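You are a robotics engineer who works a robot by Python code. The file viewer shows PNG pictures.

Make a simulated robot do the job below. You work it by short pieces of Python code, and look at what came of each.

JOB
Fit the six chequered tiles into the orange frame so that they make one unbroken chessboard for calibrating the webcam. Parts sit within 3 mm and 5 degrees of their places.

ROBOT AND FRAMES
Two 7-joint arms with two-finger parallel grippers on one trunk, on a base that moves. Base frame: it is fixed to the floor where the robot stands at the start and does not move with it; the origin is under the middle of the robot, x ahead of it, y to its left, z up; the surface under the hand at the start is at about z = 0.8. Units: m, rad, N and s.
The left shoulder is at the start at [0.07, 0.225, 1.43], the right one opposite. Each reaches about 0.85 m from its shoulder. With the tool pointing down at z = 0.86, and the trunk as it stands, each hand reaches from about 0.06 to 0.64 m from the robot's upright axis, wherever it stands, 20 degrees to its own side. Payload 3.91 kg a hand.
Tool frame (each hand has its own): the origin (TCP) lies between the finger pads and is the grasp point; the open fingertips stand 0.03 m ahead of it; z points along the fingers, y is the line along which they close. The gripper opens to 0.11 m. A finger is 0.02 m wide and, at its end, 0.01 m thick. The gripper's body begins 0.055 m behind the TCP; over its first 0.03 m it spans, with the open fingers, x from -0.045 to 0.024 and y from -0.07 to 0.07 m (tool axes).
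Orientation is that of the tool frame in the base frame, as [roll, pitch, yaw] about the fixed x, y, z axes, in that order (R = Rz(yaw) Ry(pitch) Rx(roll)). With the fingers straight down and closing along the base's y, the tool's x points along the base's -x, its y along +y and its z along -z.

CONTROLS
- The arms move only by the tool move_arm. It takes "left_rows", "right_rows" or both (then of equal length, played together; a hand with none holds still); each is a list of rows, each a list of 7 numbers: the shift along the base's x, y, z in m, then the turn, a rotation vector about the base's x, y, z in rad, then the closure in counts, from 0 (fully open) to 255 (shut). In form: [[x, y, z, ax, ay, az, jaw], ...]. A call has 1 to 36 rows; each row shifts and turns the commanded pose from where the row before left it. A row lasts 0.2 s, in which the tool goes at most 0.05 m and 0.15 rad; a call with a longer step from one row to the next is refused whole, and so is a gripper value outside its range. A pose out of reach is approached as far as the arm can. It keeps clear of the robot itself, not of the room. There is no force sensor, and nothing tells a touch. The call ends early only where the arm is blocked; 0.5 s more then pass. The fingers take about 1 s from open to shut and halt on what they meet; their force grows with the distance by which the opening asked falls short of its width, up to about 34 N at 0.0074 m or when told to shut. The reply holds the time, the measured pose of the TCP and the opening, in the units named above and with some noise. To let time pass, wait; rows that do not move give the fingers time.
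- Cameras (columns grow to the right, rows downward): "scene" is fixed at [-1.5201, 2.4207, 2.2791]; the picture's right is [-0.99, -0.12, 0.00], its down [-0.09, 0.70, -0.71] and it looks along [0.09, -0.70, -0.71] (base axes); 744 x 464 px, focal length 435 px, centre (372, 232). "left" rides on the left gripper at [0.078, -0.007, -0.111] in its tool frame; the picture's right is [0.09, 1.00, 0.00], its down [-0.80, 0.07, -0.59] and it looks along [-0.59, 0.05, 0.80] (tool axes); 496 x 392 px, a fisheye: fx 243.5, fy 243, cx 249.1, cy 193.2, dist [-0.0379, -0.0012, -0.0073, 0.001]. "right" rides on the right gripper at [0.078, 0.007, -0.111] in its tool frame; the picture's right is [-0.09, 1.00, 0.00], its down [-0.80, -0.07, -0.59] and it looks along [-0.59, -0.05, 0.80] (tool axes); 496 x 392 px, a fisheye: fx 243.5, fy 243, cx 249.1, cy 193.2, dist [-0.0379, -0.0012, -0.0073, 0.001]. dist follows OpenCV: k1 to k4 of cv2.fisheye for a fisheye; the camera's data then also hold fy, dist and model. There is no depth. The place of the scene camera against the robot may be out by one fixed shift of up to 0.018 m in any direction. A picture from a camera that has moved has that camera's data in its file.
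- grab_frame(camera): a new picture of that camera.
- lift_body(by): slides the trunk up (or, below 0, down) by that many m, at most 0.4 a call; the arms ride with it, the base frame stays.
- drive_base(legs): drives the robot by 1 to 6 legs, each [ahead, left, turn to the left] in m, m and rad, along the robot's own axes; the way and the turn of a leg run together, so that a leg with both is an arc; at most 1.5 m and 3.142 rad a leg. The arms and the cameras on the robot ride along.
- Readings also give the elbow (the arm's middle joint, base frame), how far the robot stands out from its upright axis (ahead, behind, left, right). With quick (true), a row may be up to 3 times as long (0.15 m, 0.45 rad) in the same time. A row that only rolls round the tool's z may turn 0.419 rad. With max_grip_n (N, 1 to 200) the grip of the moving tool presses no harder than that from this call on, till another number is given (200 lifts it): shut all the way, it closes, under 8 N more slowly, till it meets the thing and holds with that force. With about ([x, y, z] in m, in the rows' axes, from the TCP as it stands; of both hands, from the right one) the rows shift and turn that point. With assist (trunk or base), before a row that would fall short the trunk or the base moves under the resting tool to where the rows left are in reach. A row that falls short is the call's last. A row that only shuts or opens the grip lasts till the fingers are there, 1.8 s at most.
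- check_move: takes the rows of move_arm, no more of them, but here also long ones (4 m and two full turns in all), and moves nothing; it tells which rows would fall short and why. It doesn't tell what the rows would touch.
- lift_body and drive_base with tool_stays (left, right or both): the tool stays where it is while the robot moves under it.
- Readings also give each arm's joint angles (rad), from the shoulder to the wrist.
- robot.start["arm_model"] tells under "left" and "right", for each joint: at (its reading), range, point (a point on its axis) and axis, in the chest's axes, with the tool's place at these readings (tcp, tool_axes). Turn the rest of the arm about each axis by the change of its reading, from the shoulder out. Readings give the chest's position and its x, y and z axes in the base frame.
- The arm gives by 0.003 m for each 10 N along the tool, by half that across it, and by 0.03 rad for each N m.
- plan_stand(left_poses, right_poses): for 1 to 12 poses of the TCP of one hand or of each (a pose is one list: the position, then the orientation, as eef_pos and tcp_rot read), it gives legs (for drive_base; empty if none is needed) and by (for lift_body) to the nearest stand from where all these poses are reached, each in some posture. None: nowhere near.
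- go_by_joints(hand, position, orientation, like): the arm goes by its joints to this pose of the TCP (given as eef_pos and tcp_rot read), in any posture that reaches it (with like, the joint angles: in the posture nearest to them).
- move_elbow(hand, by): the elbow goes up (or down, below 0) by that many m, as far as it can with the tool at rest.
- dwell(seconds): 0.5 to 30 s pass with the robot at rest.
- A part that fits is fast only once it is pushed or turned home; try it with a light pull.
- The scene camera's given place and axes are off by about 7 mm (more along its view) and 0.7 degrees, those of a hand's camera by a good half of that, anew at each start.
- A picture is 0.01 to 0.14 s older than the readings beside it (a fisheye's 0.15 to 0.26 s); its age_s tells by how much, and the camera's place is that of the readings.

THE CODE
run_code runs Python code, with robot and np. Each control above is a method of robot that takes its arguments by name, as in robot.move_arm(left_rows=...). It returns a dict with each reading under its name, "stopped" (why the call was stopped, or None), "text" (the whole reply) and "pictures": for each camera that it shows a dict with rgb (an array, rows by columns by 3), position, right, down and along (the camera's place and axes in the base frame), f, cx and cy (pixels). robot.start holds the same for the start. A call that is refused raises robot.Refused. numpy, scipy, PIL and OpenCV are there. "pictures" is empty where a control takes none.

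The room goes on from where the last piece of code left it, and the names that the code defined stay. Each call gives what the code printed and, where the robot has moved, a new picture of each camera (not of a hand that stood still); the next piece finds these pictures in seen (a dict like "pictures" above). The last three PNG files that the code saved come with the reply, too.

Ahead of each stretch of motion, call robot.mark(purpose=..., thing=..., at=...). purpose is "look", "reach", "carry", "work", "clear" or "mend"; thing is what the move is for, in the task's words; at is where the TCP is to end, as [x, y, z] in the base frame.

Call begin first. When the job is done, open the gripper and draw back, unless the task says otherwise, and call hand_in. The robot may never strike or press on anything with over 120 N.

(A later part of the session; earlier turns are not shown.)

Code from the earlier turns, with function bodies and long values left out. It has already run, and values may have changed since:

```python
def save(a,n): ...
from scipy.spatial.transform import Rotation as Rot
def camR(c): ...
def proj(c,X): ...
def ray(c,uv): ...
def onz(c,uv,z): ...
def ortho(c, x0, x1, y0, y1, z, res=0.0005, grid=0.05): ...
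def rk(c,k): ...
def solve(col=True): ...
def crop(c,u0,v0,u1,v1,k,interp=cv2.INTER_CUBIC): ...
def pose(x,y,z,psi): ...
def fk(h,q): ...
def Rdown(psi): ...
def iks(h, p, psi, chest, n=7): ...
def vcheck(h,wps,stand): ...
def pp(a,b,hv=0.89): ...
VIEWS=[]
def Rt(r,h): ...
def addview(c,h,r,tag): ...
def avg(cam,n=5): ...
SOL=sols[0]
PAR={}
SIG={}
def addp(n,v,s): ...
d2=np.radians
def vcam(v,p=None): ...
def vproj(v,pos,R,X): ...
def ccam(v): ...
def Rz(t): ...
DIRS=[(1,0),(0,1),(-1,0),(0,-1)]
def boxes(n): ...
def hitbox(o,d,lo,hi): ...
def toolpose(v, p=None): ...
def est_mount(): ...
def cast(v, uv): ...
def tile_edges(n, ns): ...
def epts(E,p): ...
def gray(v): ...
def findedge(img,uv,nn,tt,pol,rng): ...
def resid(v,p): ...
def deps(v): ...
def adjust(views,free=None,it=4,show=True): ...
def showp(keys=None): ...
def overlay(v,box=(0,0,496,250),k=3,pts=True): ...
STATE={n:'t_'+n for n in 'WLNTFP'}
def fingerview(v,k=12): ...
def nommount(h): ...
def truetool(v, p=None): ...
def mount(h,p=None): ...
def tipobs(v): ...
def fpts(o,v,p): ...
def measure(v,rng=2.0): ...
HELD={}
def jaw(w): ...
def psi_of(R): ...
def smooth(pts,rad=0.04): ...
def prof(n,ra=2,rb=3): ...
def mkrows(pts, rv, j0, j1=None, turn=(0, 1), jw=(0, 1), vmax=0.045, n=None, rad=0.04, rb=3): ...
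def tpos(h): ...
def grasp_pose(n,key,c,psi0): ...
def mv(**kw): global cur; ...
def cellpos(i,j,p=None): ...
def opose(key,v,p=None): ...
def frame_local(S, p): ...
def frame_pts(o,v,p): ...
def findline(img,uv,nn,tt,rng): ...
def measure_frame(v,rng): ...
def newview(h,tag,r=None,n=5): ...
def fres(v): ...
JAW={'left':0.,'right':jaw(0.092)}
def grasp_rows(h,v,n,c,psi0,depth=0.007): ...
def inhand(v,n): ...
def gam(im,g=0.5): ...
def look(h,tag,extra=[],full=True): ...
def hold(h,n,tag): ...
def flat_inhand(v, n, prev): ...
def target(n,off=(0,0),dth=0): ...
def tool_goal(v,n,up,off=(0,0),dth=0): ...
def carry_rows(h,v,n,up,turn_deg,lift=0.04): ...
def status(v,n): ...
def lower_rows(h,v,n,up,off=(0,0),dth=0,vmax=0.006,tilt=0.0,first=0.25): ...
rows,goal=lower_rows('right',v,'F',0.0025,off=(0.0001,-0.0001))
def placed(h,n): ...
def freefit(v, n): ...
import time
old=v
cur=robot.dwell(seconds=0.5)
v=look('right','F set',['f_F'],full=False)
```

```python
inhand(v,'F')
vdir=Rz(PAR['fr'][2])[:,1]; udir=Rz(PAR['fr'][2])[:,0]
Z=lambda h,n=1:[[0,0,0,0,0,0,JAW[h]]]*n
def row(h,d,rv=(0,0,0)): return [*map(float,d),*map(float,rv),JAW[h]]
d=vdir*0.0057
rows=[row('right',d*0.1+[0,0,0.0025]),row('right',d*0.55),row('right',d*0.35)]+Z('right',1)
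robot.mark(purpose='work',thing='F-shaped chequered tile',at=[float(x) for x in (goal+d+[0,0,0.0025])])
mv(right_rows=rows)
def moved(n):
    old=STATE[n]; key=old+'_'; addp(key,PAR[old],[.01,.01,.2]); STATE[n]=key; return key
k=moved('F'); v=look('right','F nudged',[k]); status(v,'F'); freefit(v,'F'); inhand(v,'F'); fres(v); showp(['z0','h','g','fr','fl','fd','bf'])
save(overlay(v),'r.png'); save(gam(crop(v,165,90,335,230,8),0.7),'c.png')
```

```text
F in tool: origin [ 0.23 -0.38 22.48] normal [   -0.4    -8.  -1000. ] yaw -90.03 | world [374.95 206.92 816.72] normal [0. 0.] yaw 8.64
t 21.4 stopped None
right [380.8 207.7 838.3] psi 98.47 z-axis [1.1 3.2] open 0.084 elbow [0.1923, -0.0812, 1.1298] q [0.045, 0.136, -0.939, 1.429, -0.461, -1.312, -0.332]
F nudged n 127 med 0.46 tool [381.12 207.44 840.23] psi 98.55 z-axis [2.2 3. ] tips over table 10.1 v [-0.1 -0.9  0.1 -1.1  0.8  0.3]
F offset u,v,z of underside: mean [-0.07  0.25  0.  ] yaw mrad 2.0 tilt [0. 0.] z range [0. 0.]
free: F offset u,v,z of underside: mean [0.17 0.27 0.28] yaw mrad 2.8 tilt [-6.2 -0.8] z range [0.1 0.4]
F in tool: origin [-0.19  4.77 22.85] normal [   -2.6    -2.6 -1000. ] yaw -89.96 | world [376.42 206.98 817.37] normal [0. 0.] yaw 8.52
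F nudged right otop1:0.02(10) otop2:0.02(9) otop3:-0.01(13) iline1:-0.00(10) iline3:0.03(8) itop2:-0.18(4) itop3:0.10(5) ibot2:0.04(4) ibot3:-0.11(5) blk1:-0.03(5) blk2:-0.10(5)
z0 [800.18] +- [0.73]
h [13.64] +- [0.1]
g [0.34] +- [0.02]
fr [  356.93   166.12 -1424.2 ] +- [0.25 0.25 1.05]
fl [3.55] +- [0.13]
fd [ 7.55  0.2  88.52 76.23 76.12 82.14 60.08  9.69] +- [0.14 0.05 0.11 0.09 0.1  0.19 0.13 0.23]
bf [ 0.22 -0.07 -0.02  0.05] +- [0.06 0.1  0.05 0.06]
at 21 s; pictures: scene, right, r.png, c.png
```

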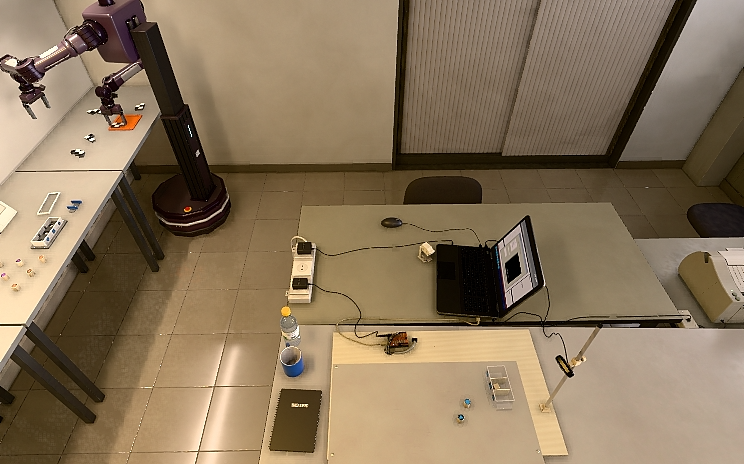

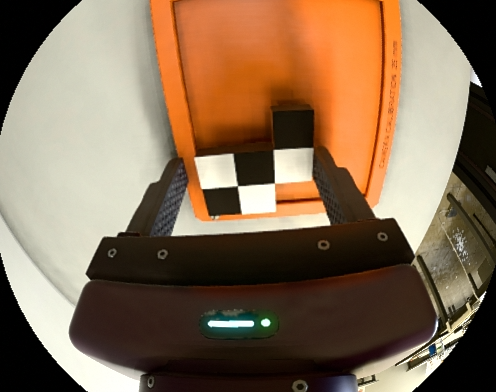

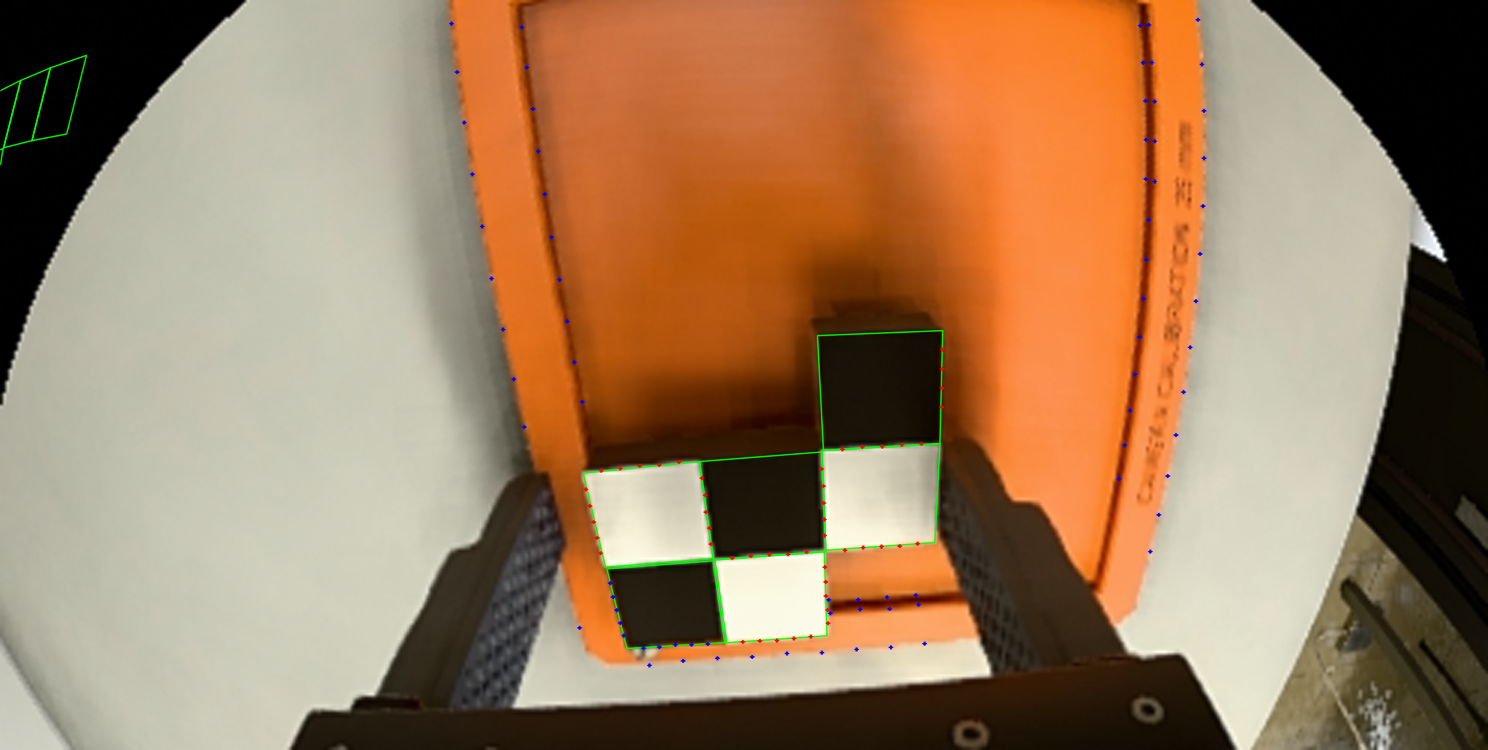

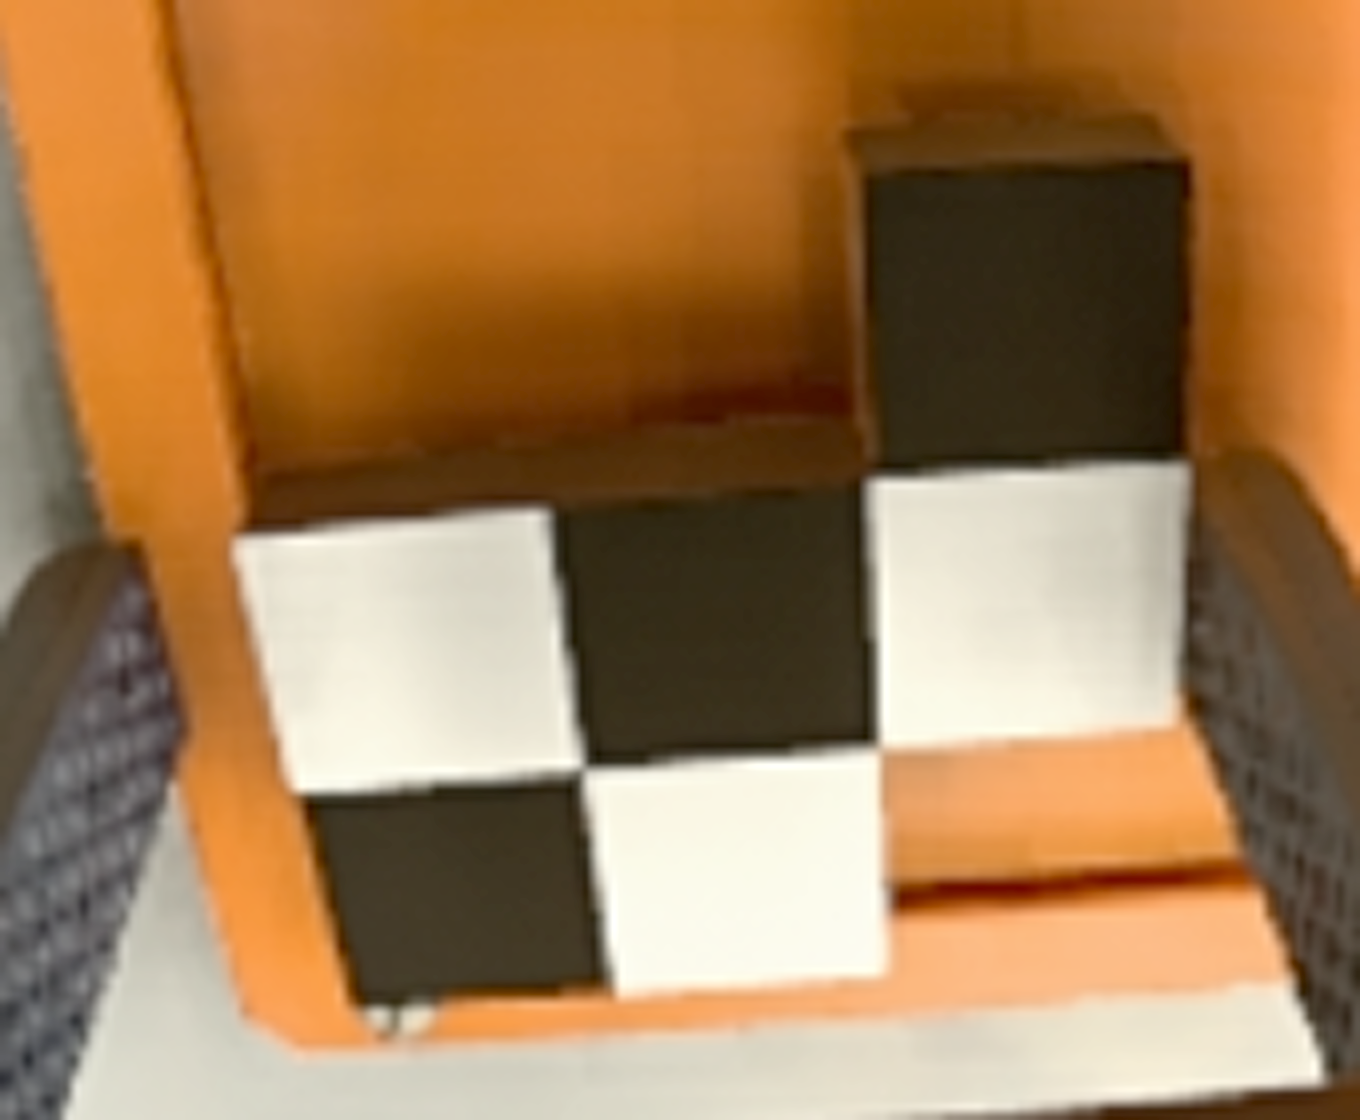

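```python
def tips(tp): return (tp[2]-0.03-PAR['z0'][0])
def reach_rows(h,v,n,c,psi0,wopen,back=None,tipz=0.008,zt=0.885,turn=(0.12,0.85),jw=(0.15,0.4),via=[]):
    tp,tR=truetool(v); p,psi=grasp_pose(n,STATE[n],c,psi0); goal=np.r_[p[:2],PAR['z0'][0]+0.03+tipz]
    ps=psi_of(tR); ps+=360*round((PSI[h]-ps)/360); yaw=d2(psi-ps)
    pre=[]; st=tp
    if back is not None: pre=[row(h,back)]; st=tp+back
    j1=round(jaw(wopen))
    pts=[st]+([np.r_[st[:2],zt]] if st[2]<zt-0.01 else [])+list(via)+[np.r_[goal[:2],zt],goal]
    rows=mkrows(pts,[0,0,yaw],JAW[h],j1,turn=turn,jw=jw,rad=0.035,vmax=0.045,rb=4)
    # level the tool on the way
    tl=Rot.from_matrix(Rdown(psi)@(Rz(yaw)@tR).T).as_rotvec()
    if np.linalg.norm(tl)>0.005: rows[-2][3]+=float(tl[0]*0.7); rows[-2][4]+=float(tl[1]*0.7)
    print(h,'goal',goal*1000,'psi %.1f turn %.1f'%(psi,np.degrees(yaw)),'rows',len(rows))
    return pre,rows+[[0,0,0,0,0,0,j1]],goal,psi,j1
PSI={'left':0,'right':98.5}
pre,rows,goal,psi,j1=reach_rows('right',v,'T',(1,0),9,0.092,back=-vdir*0.003+[0,0,0.001])
print(np.cumsum(np.array(pre+rows)[:,:3],0)*1000)
chk=robot.check_move(right_rows=pre+rows)['text']; print(chk); assert 'every' in chk
robot.mark(purpose='reach',thing='T-shaped chequered tile',at=[float(x) for x in goal])
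mv(right_rows=pre+rows); JAW['right']=j1; PSI['right']=psi
v=look('right','T around'); inhand(v,'T'); showp(['z0','h','t_T'])
save(overlay(v),'r.png')
```

```text
right goal [ 643.677 -154.691  838.177] psi 9.0 turn -89.5 rows 18
[[  -2.968   -0.44     1.   ]
 [  -2.968   -0.44    12.935]
 [   2.012   -7.222   38.995]
 [  21.607  -33.914   44.766]
 [  41.787  -61.402   44.766]
 [  61.968  -88.891   44.766]
 [  82.148 -116.38    44.766]
 [ 102.328 -143.868   44.766]
 [ 122.509 -171.357   44.766]
 [ 142.689 -198.845   44.766]
 [ 162.87  -226.334   44.766]
 [ 183.05  -253.822   44.766]
 [ 203.23  -281.311   44.766]
 [ 223.411 -308.799   44.766]
 [ 243.59  -336.287   44.672]
 [ 259.832 -358.411   35.26 ]
 [ 262.561 -362.127   14.994]
 [ 262.561 -362.127    2.206]
 [ 262.561 -362.127   -2.057]
 [ 262.561 -362.127   -2.057]]
every row is in reach
t 25.9 stopped None
right [ 644.5 -155.7  835.6] psi 8.68 z-axis [ 6.5 -2.6] open 0.0917 elbow [0.3109, -0.1011, 1.1693] q [0.435, 0.14, 0.133, 0.777, -0.19, -1.211, -0.152]
T around n 140 med 0.42 tool [ 644.48 -155.16  837.87] psi 8.69 z-axis [ 5.6 -3.8] tips over table 7.6 v [ 0.6  0.4 -0.4  1.6 -0.2  0.8]
T in tool: origin [ 1.25 25.61 23.88] normal [   -5.     -4.6 -1000. ] yaw -90.23 | world [ 639.51 -130.13  813.86] normal [0. 0.] yaw -81.08
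z0 [800.24] +- [0.72]
h [13.62] +- [0.09]
t_T [  639.51  -130.13 -1415.12] +- [0.34 0.32 1.27]
at 26 s; pictures: scene, right, r.png
```

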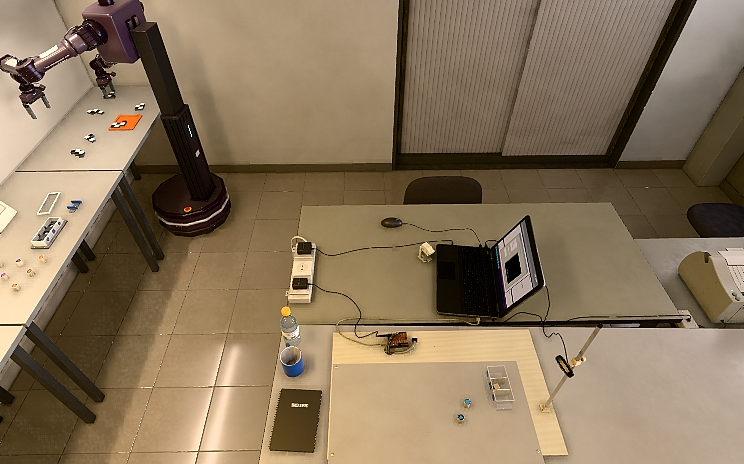

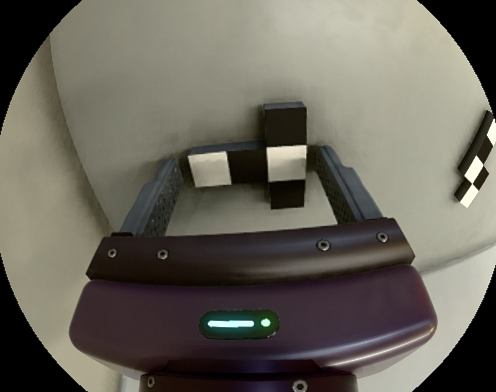

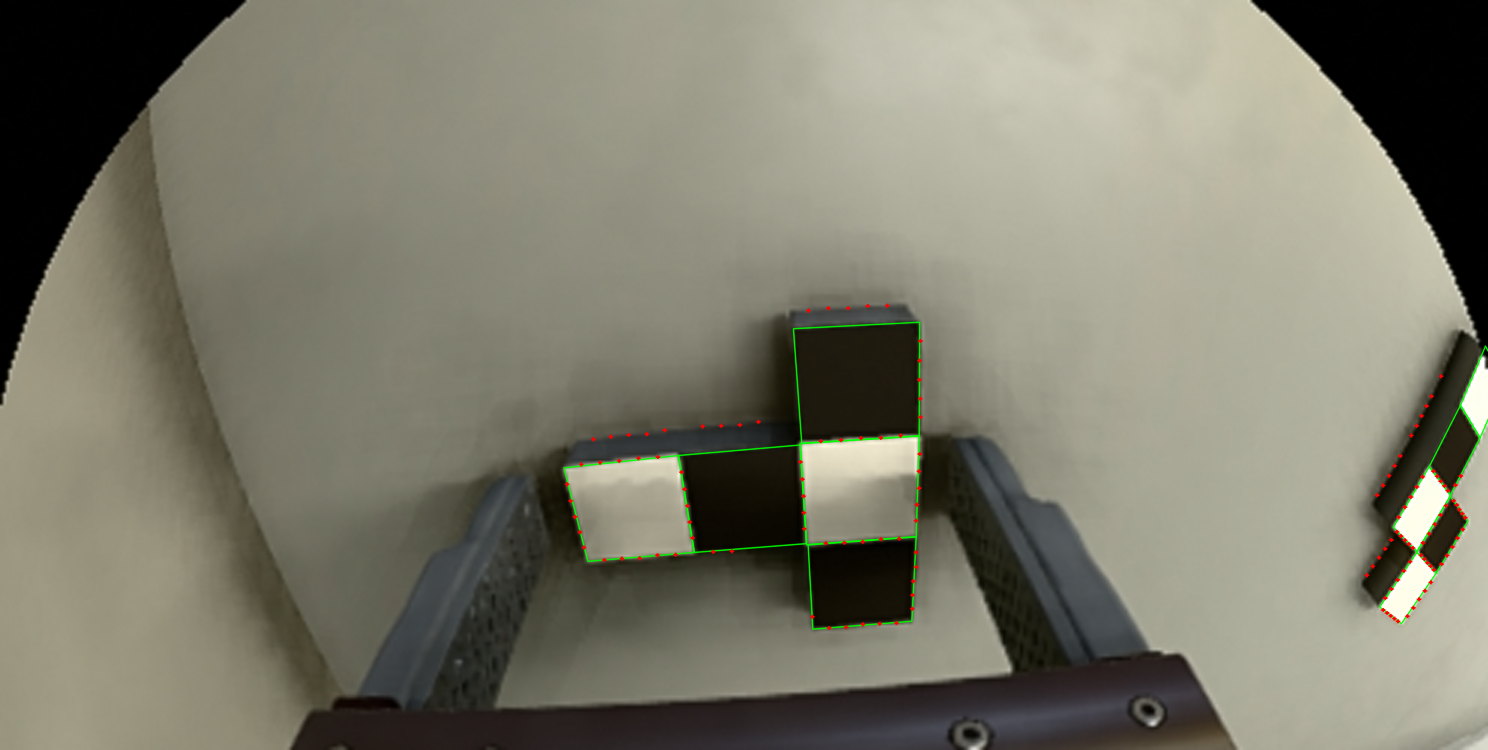

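```python
def close_rows(h,v,n,c,psi0,wid,tipz,sq=0.0028):
    p,psi=grasp_pose(n,STATE[n],c,psi0); tp,tR=truetool(v); goal=np.r_[p[:2],PAR['z0'][0]+0.03+tipz]; d=goal-tp
    rv=Rot.from_matrix(Rdown(psi)@tR.T).as_rotvec(); rv[:2]*=0.7
    w0=0.11*(1-JAW[h]/255); js=[round(jaw(x)) for x in ((w0+wid+0.004)/2,wid+0.004,wid-sq)]
    print('shift',np.round(d*1000,2),'rv',np.round(rv*1000,1),js)
    return [[*map(float,d*0.7),*map(float,rv),js[0]],[*map(float,d*0.3),0,0,0,js[1]],[0,0,0,0,0,0,js[2]],[0,0,0,0,0,0,js[2]]],goal,js[2]
rows,goal,j=close_rows('right',v,'T',(1,0),9,0.0743,0.0047)
robot.mark(purpose='reach',thing='T-shaped chequered tile',at=[float(x) for x in goal])
mv(right_rows=rows); JAW['right']=j
v=hold('right','T','T grip'); inhand(v,'T'); flat_inhand(v,'T','t_T'); tp,tR=truetool(v); print(tp*1000,tR[:2,2]*1000,tips(tp))
save(overlay(v,(150,70,350,230),7),'r.png')
```

```text
shift [-1.09  0.34 -2.93] rv [2.7 3.9 4.1] [58, 73, 89]
t 27.5 stopped None
right [ 642.7 -154.3  834.4] psi 9.20 z-axis [-0.9 -0.7] open 0.0739 elbow [0.3139, -0.1025, 1.1691] q [0.442, 0.14, 0.134, 0.761, -0.195, -1.208, -0.159]
T in tool: origin [-0.67 25.16 21.76] normal [   -0.8     3.1 -1000. ] yaw -89.72 | world [ 639.67 -129.72  814.03] normal [0.2 2.2] yaw -81.11
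flat - free [-0.01  0.    0.14 -0.04  1.57  1.42]
T in tool: origin [-0.74 25.12 21.87] normal [   -0.2     1.2 -1000. ] yaw -89.78 | world [ 639.88 -129.66  813.84] normal [0. 0.] yaw -81.06
[ 643.15  -154.606  835.676] [0.008 1.201] 0.0054702973960800705
at 28 s; pictures: scene, right, r.png
```

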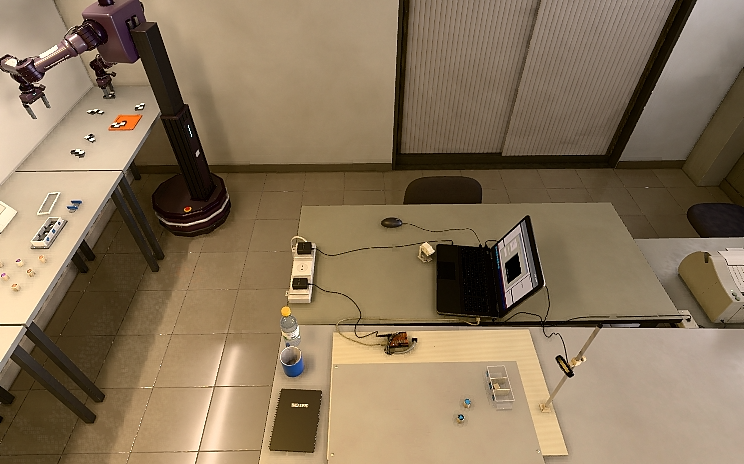

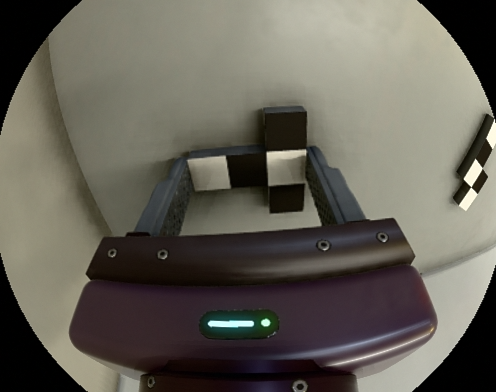

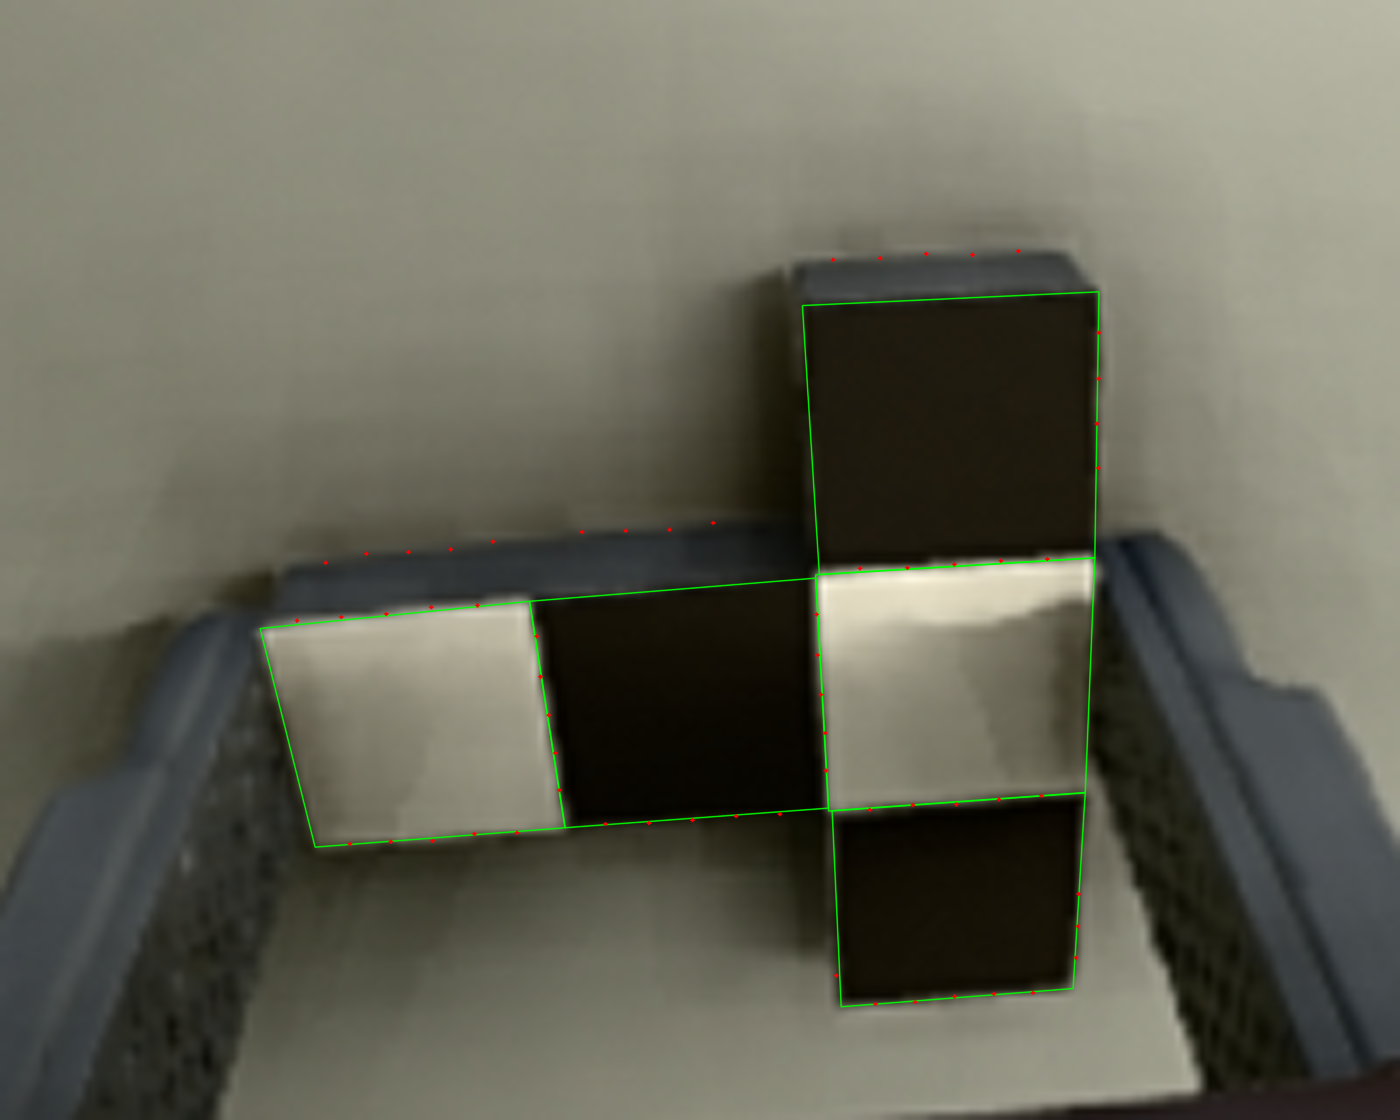

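```python
def carry(h,v,n,turn,up=0.017,thing=None):
    rows,goal=carry_rows(h,v,n,up,turn); rows=rows+Z(h,1)
    chk=robot.check_move(**{h+'_rows':rows})['text']; print(chk); assert 'every' in chk
    robot.mark(purpose='carry',thing=n+'-shaped chequered tile',at=[float(goal[0]),float(goal[1]),float(goal[2]-up+0.001)])
    mv(**{h+'_rows':rows}); PSI[h]+=np.degrees(np.array(rows)[:,5].sum())
def inspect(h,n,tag,others=[]):
    hk='h_'+n; h0=PAR[hk].copy()
    v=look(h,tag,[hk]+others); print('slip',np.round((PAR[hk]-h0)*1000,2)); status(v,n)
    for m,k in STATE.items():
        if k[0]=='f' and m!='B': status(v,m)
    fres(v); showp(['z0','h','g','fr','fl','fd'])
    save(overlay(v),'r.png'); save(gam(crop(v,150,70,350,230,7),0.7),'c.png'); return v
def gaps(v,n):
    # smallest gap of tile n to each neighbour and to the rim, by direction (frame's u,v), in mm
    Rf=Rz(PAR['fr'][2]); of=np.r_[PAR['fr'][:2],0]; a=PAR['a'][0]; g=PAR['g'][0]; c=PAR['fd'][1]
    own={cc:m for m in SOL for cc in SOL[m][2]}; own[(0,4)]='B'
    def shift(m,P2):
        if m=='B': return np.zeros(2)
        t,Ro=opose(v['objs'][m],v); tt,Rt_=target(m); L=(np.r_[P2,0]@Rf.T+of-np.r_[tt[:2],0])@Rt_; L[2]=-PAR['h'][0] if m==n else 0
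        return (((Ro@L+t)-(Rt_@L+tt))@Rf)[:2]
    res={}
    for cc in SOL[n][2]:
        for d,nm in zip(DIRS,['+u','+v','-u','-v']):
            o=own.get((cc[0]+d[0],cc[1]+d[1]),'rim')
            if o==n or (o!='rim' and (o not in v['objs'] or v['objs'][o][0]!='f')): continue
            for s in (-.5,.5):
                P2=(np.array([cc[0]-2.5,cc[1]-2])+.5*np.array(d)+s*np.array([-d[1],d[0]]))*a
                gp=(g+c if o=='rim' else 2*g+shift(o,P2)@d)-shift(n,P2)@d
                res[nm,o]=min(res.get((nm,o),9),gp*1000)
    print('gaps',n,{k[0]+k[1]:round(float(x),2) for k,x in sorted(res.items())}); return res
carry('right',v,'T',0)
v=inspect('right','T','T over'); gaps(v,'T');
```

```text
goal [326.094 199.303 856.231] turn -0.5 tilt [0. 0. 0.] rows 16
every row is in reach
t 31.9 stopped None
right [326.2 199.4 854.3] psi 8.57 z-axis [-2.4 -4. ] open 0.0739 elbow [0.1283, -0.0889, 1.1326] q [-0.166, 0.171, -1.023, 1.609, 0.286, -1.37, 0.599]
T over n 177 med 0.48 tool [325.83 200.76 855.19] psi 8.60 z-axis [-0.4 -5.7] tips over table 24.8 v [-1.6  1.1  0.  -1.9  1.6 -1.2]
slip [-0.03  0.03  0.04  1.29  0.76  0.17]
T offset u,v,z of underside: mean [-1.4  -0.3  15.67] yaw mrad -0.7 tilt [-6.1  1.8] z range [15.5 15.9]
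F offset u,v,z of underside: mean [0.02 0.36 0.  ] yaw mrad 1.8 tilt [0. 0.] z range [0. 0.]
T over right otop0:-0.05(9) otop2:0.08(4) iline0:0.10(9) ihid3:-0.68(16) screw2:[ 1.58 -1.32]
z0 [800.36] +- [0.7]
h [13.78] +- [0.08]
g [0.32] +- [0.02]
fr [  356.89   165.93 -1425.06] +- [0.24 0.22 0.89]
fl [3.83] +- [0.11]
fd [ 7.74  0.28 88.66 76.37 76.26 82.01 60.02  9.79] +- [0.11 0.04 0.1  0.08 0.09 0.18 0.12 0.21]
gaps T {'+uF': 2.07, '+vF': 1.22, '-urim': -0.82, '-vrim': 0.31}
at 32 s; pictures: scene, right, r.png, c.png
```

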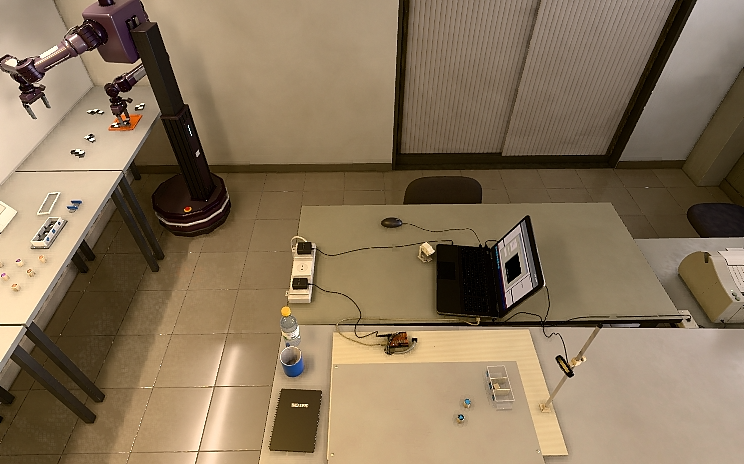

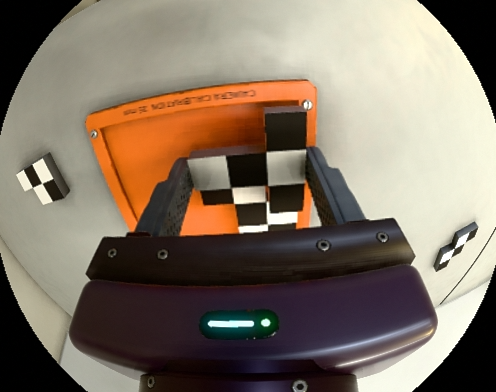

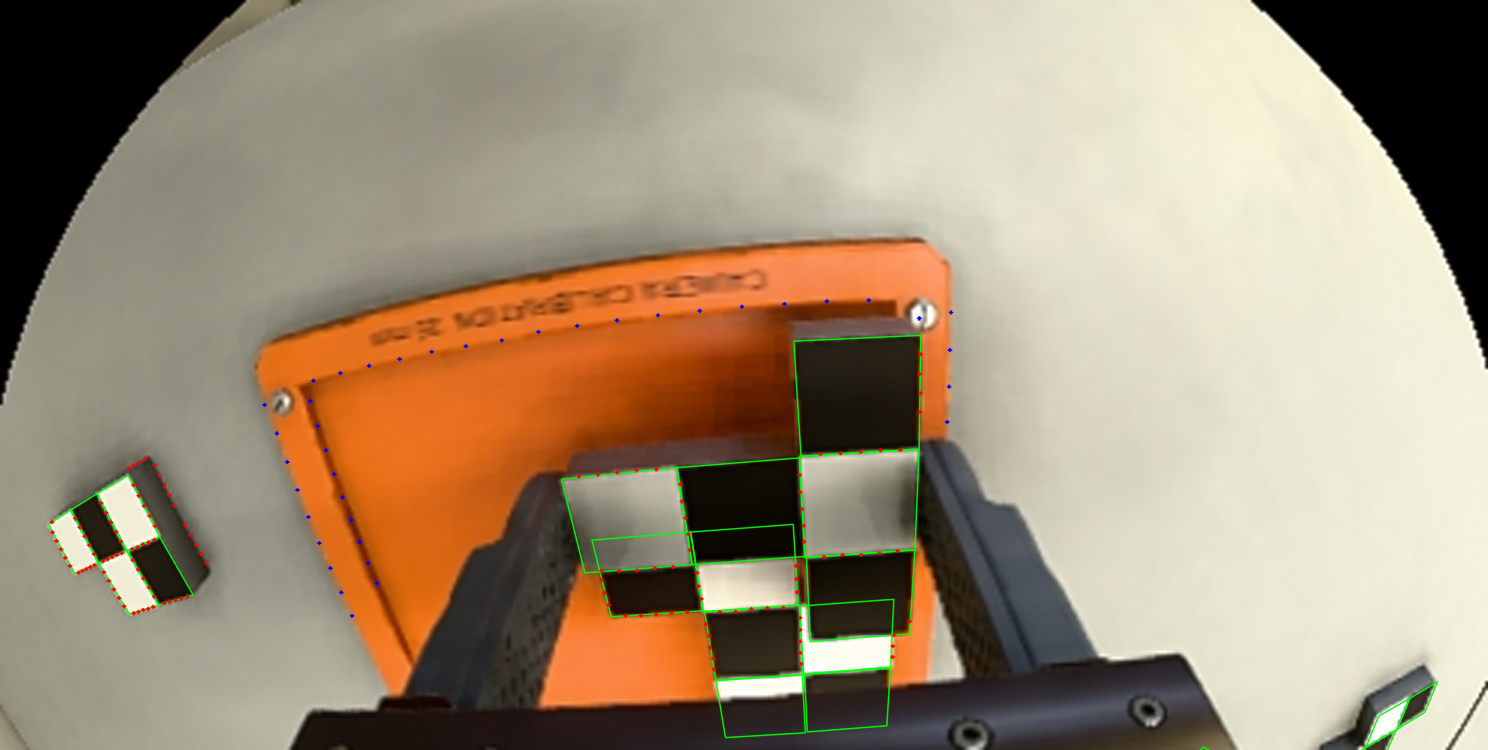

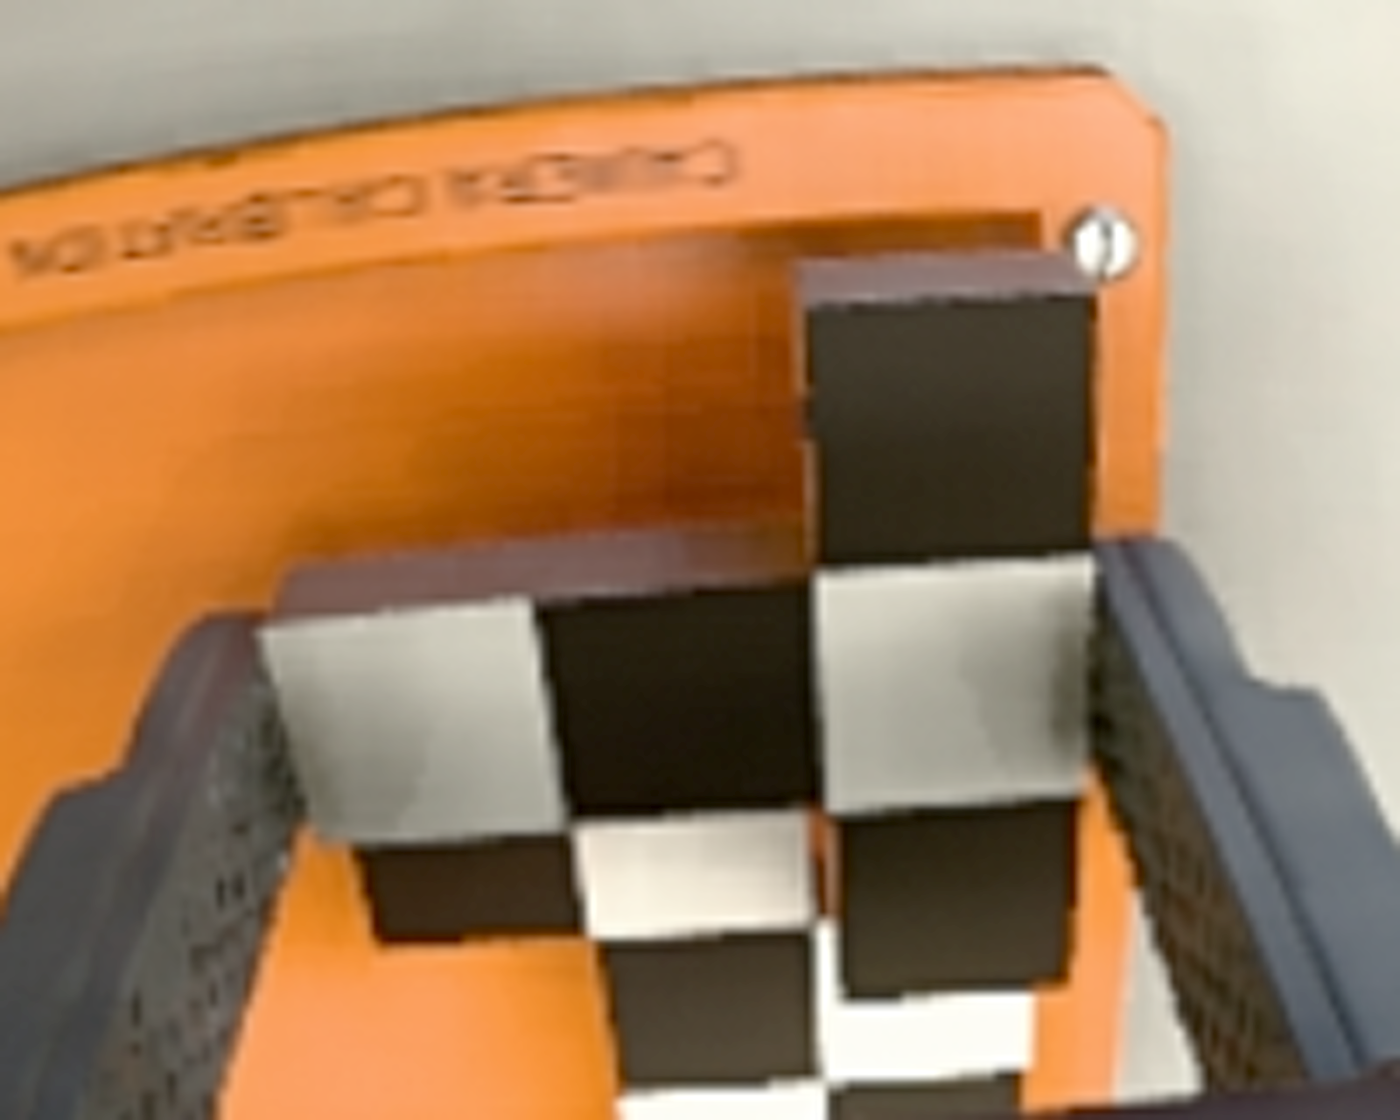

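```python
def trim(h,v,n,off,up,tilt=0.6,dth=0,settle=2):
    rows,goal=lower_rows(h,v,n,up,off=off,tilt=tilt,dth=dth,vmax=0.005)
    mv(**{h+'_rows':rows+Z(h,settle)}); return goal
trim('right',v,'T',(0.00005,0.0002),0.0152,settle=1)
v=inspect('right','T','T over2'); gaps(v,'T');
```

```text
shift [ 0.7  -1.5  -0.51] rv [ 3.8 -0.5  0.7] dz rows [-0.3 -0.2]
t 32.6 stopped None
right [326.7 198.4 855.1] psi 8.57 z-axis [-1.4 -3.9] open 0.0739 elbow [0.1297, -0.0916, 1.1343] q [-0.168, 0.175, -1.019, 1.613, 0.286, -1.37, 0.597]
T over2 n 167 med 0.54 tool [327.01 198.16 855.12] psi 8.57 z-axis [ 0.4 -5.1] tips over table 24.8 v [ 0.2  1.  -0.6 -0.7  1.  -0.1]
slip [ 0.   -0.01  0.03 -0.44 -0.29 -0.24]
T offset u,v,z of underside: mean [ 1.23  0.63 15.47] yaw mrad -0.8 tilt [-5.9  1.5] z range [15.3 15.7]
F offset u,v,z of underside: mean [0.03 0.45 0.  ] yaw mrad 1.7 tilt [0. 0.] z range [0. 0.]
T over2 right otop0:-0.09(8) otop2:0.12(3) iline0:0.15(8) ihid3:-0.34(16) screw2:[ 0.09 -0.1 ]
z0 [800.29] +- [0.69]
h [13.9] +- [0.08]
g [0.32] +- [0.02]
fr [  356.77   165.85 -1424.96] +- [0.24 0.21 0.85]
fl [3.96] +- [0.1]
fd [ 7.83  0.35 88.76 76.47 76.35 81.93 60.01  9.82] +- [0.11 0.04 0.09 0.08 0.09 0.13 0.11 0.19]
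gaps T {'+uF': -0.58, '+vF': 0.38, '-urim': 1.88, '-vrim': 1.3}
at 33 s; pictures: scene, r.png, c.png
```

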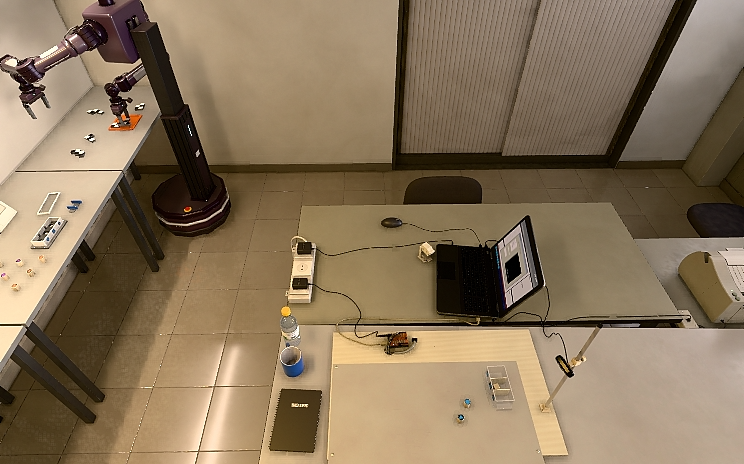

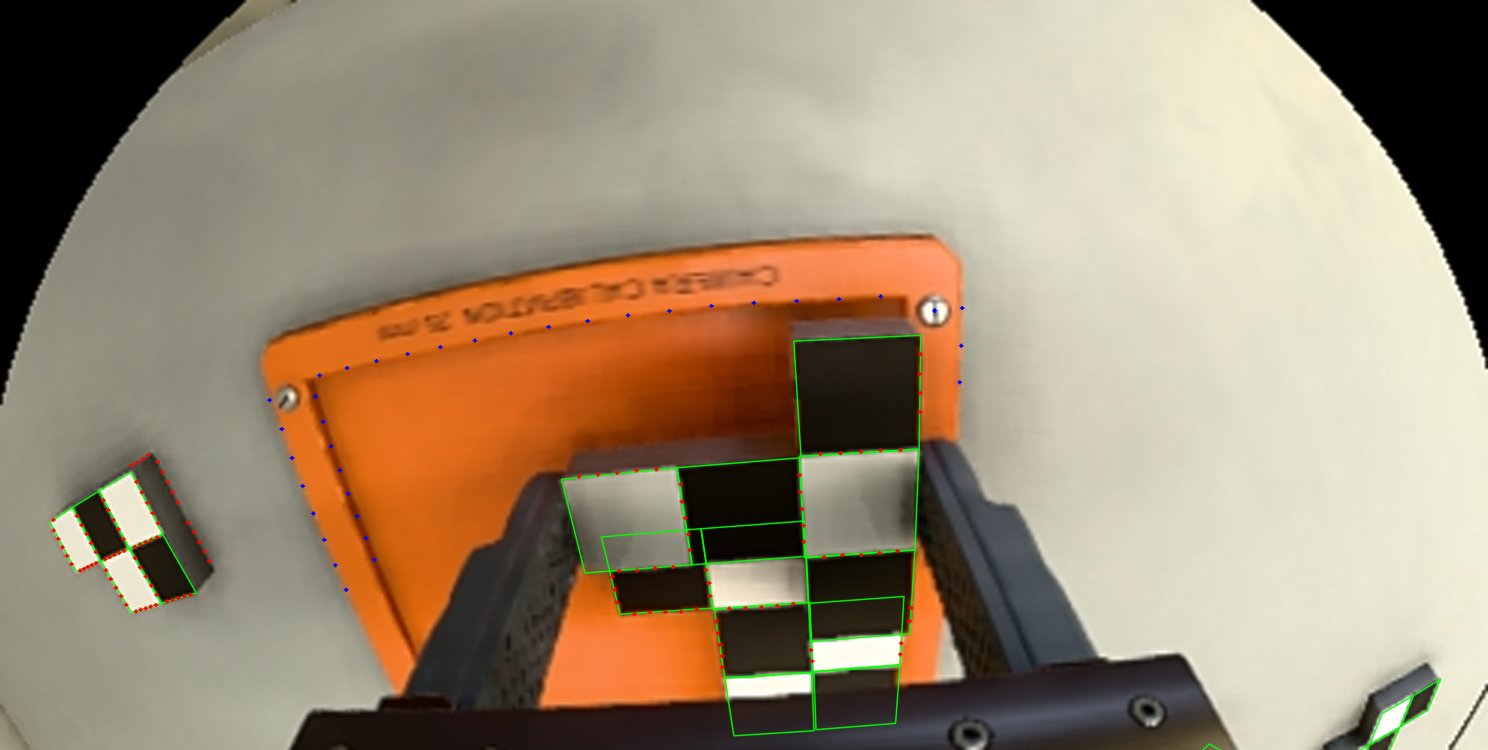

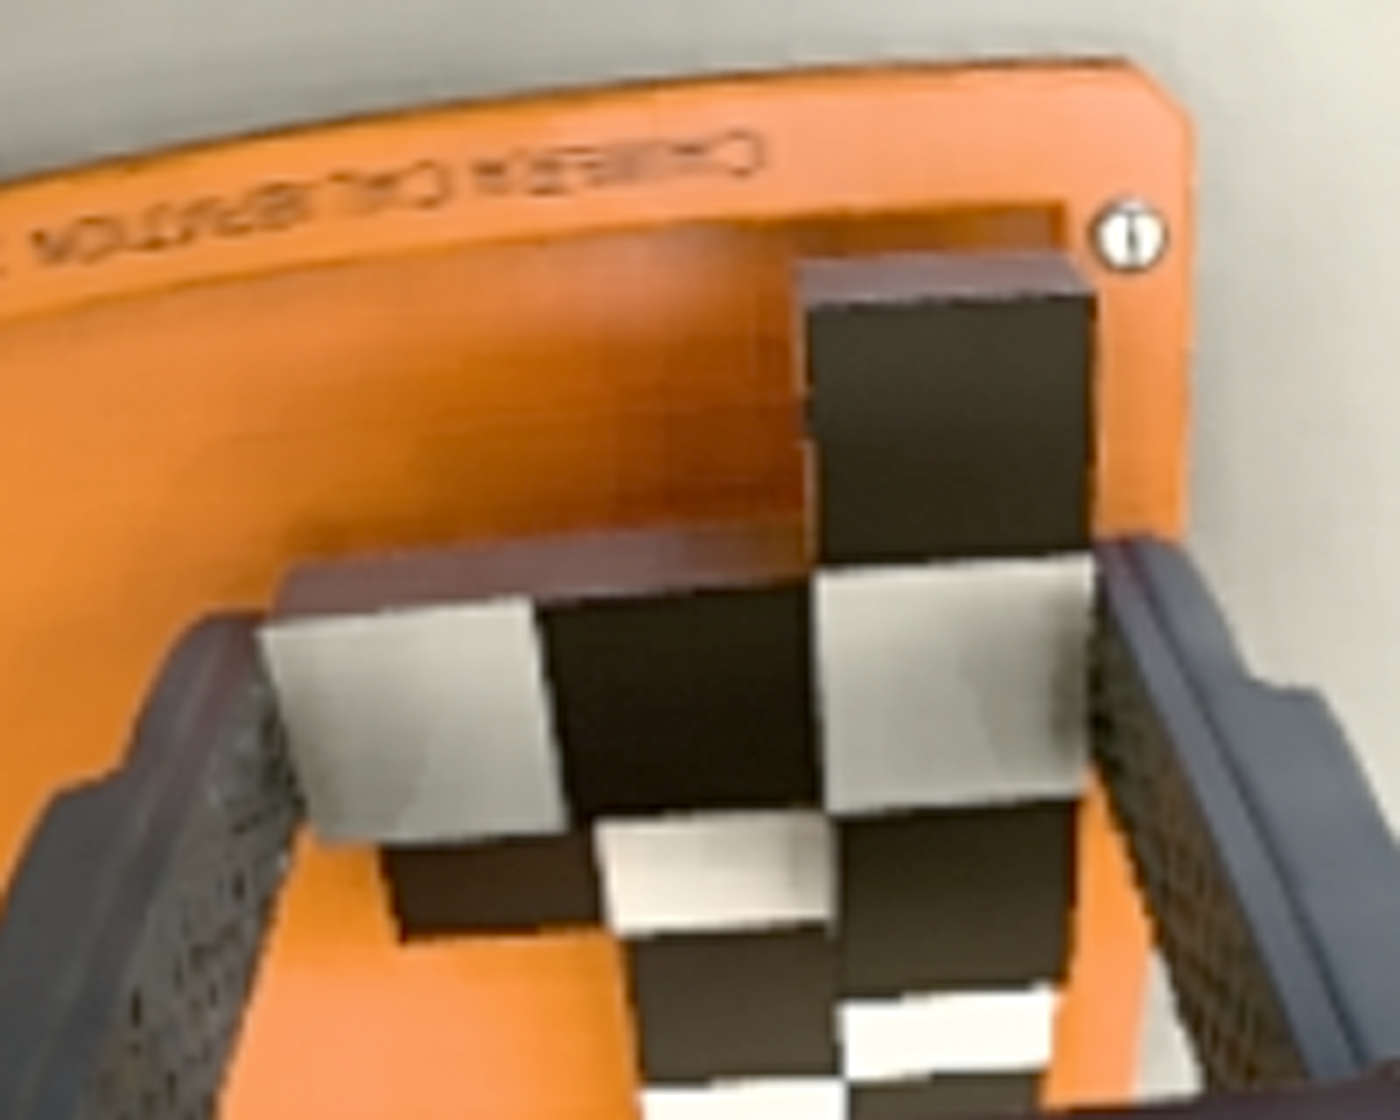

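```python
SIG['v_%d'%VIEWS[-2]['id']]*=3
trim('right',v,'T',(0.0,0.0002),0.0152,settle=3,tilt=0.3)
v=inspect('right','T','T over3'); gaps(v,'T');
```

```text
shift [-0.6   1.1  -0.29] rv [ 1.8 -0.2  0.8] dz rows [-0.2 -0.1]
t 33.7 stopped None
right [326.  198.5 854. ] psi 8.57 z-axis [-0.4  2.6] open 0.0739 elbow [0.1251, -0.0896, 1.1353] q [-0.176, 0.171, -1.007, 1.613, 0.279, -1.363, 0.592]
T over3 n 171 med 0.46 tool [326.63 198.69 854.69] psi 8.59 z-axis [-1.6  3. ] tips over table 24.6 v [-0.4  0.7 -0.6 -0.9  1.4 -1. ]
slip [ 0.   -0.    0.01 -0.06 -0.04 -0.33]
T offset u,v,z of underside: mean [ 0.43  0.48 15.05] yaw mrad -0.3 tilt [2.4 2.7] z range [15.  15.2]
F offset u,v,z of underside: mean [0.   0.53 0.  ] yaw mrad 1.1 tilt [0. 0.] z range [0. 0.]
T over3 right otop0:-0.09(9) otop2:0.22(4) iline0:0.09(8) ihid3:-0.37(16) screw2:[-0.03  0.03]
z0 [800.07] +- [0.69]
h [13.97] +- [0.08]
g [0.33] +- [0.02]
fr [  356.69   165.92 -1424.71] +- [0.24 0.21 0.84]
fl [4.] +- [0.1]
fd [ 7.87  0.4  88.84 76.53 76.41 82.   60.03  9.88] +- [0.1  0.04 0.09 0.07 0.09 0.11 0.1  0.18]
gaps T {'+uF': 0.21, '+vF': 0.65, '-urim': 1.15, '-vrim': 1.2}
at 34 s; pictures: scene, r.png, c.png
```

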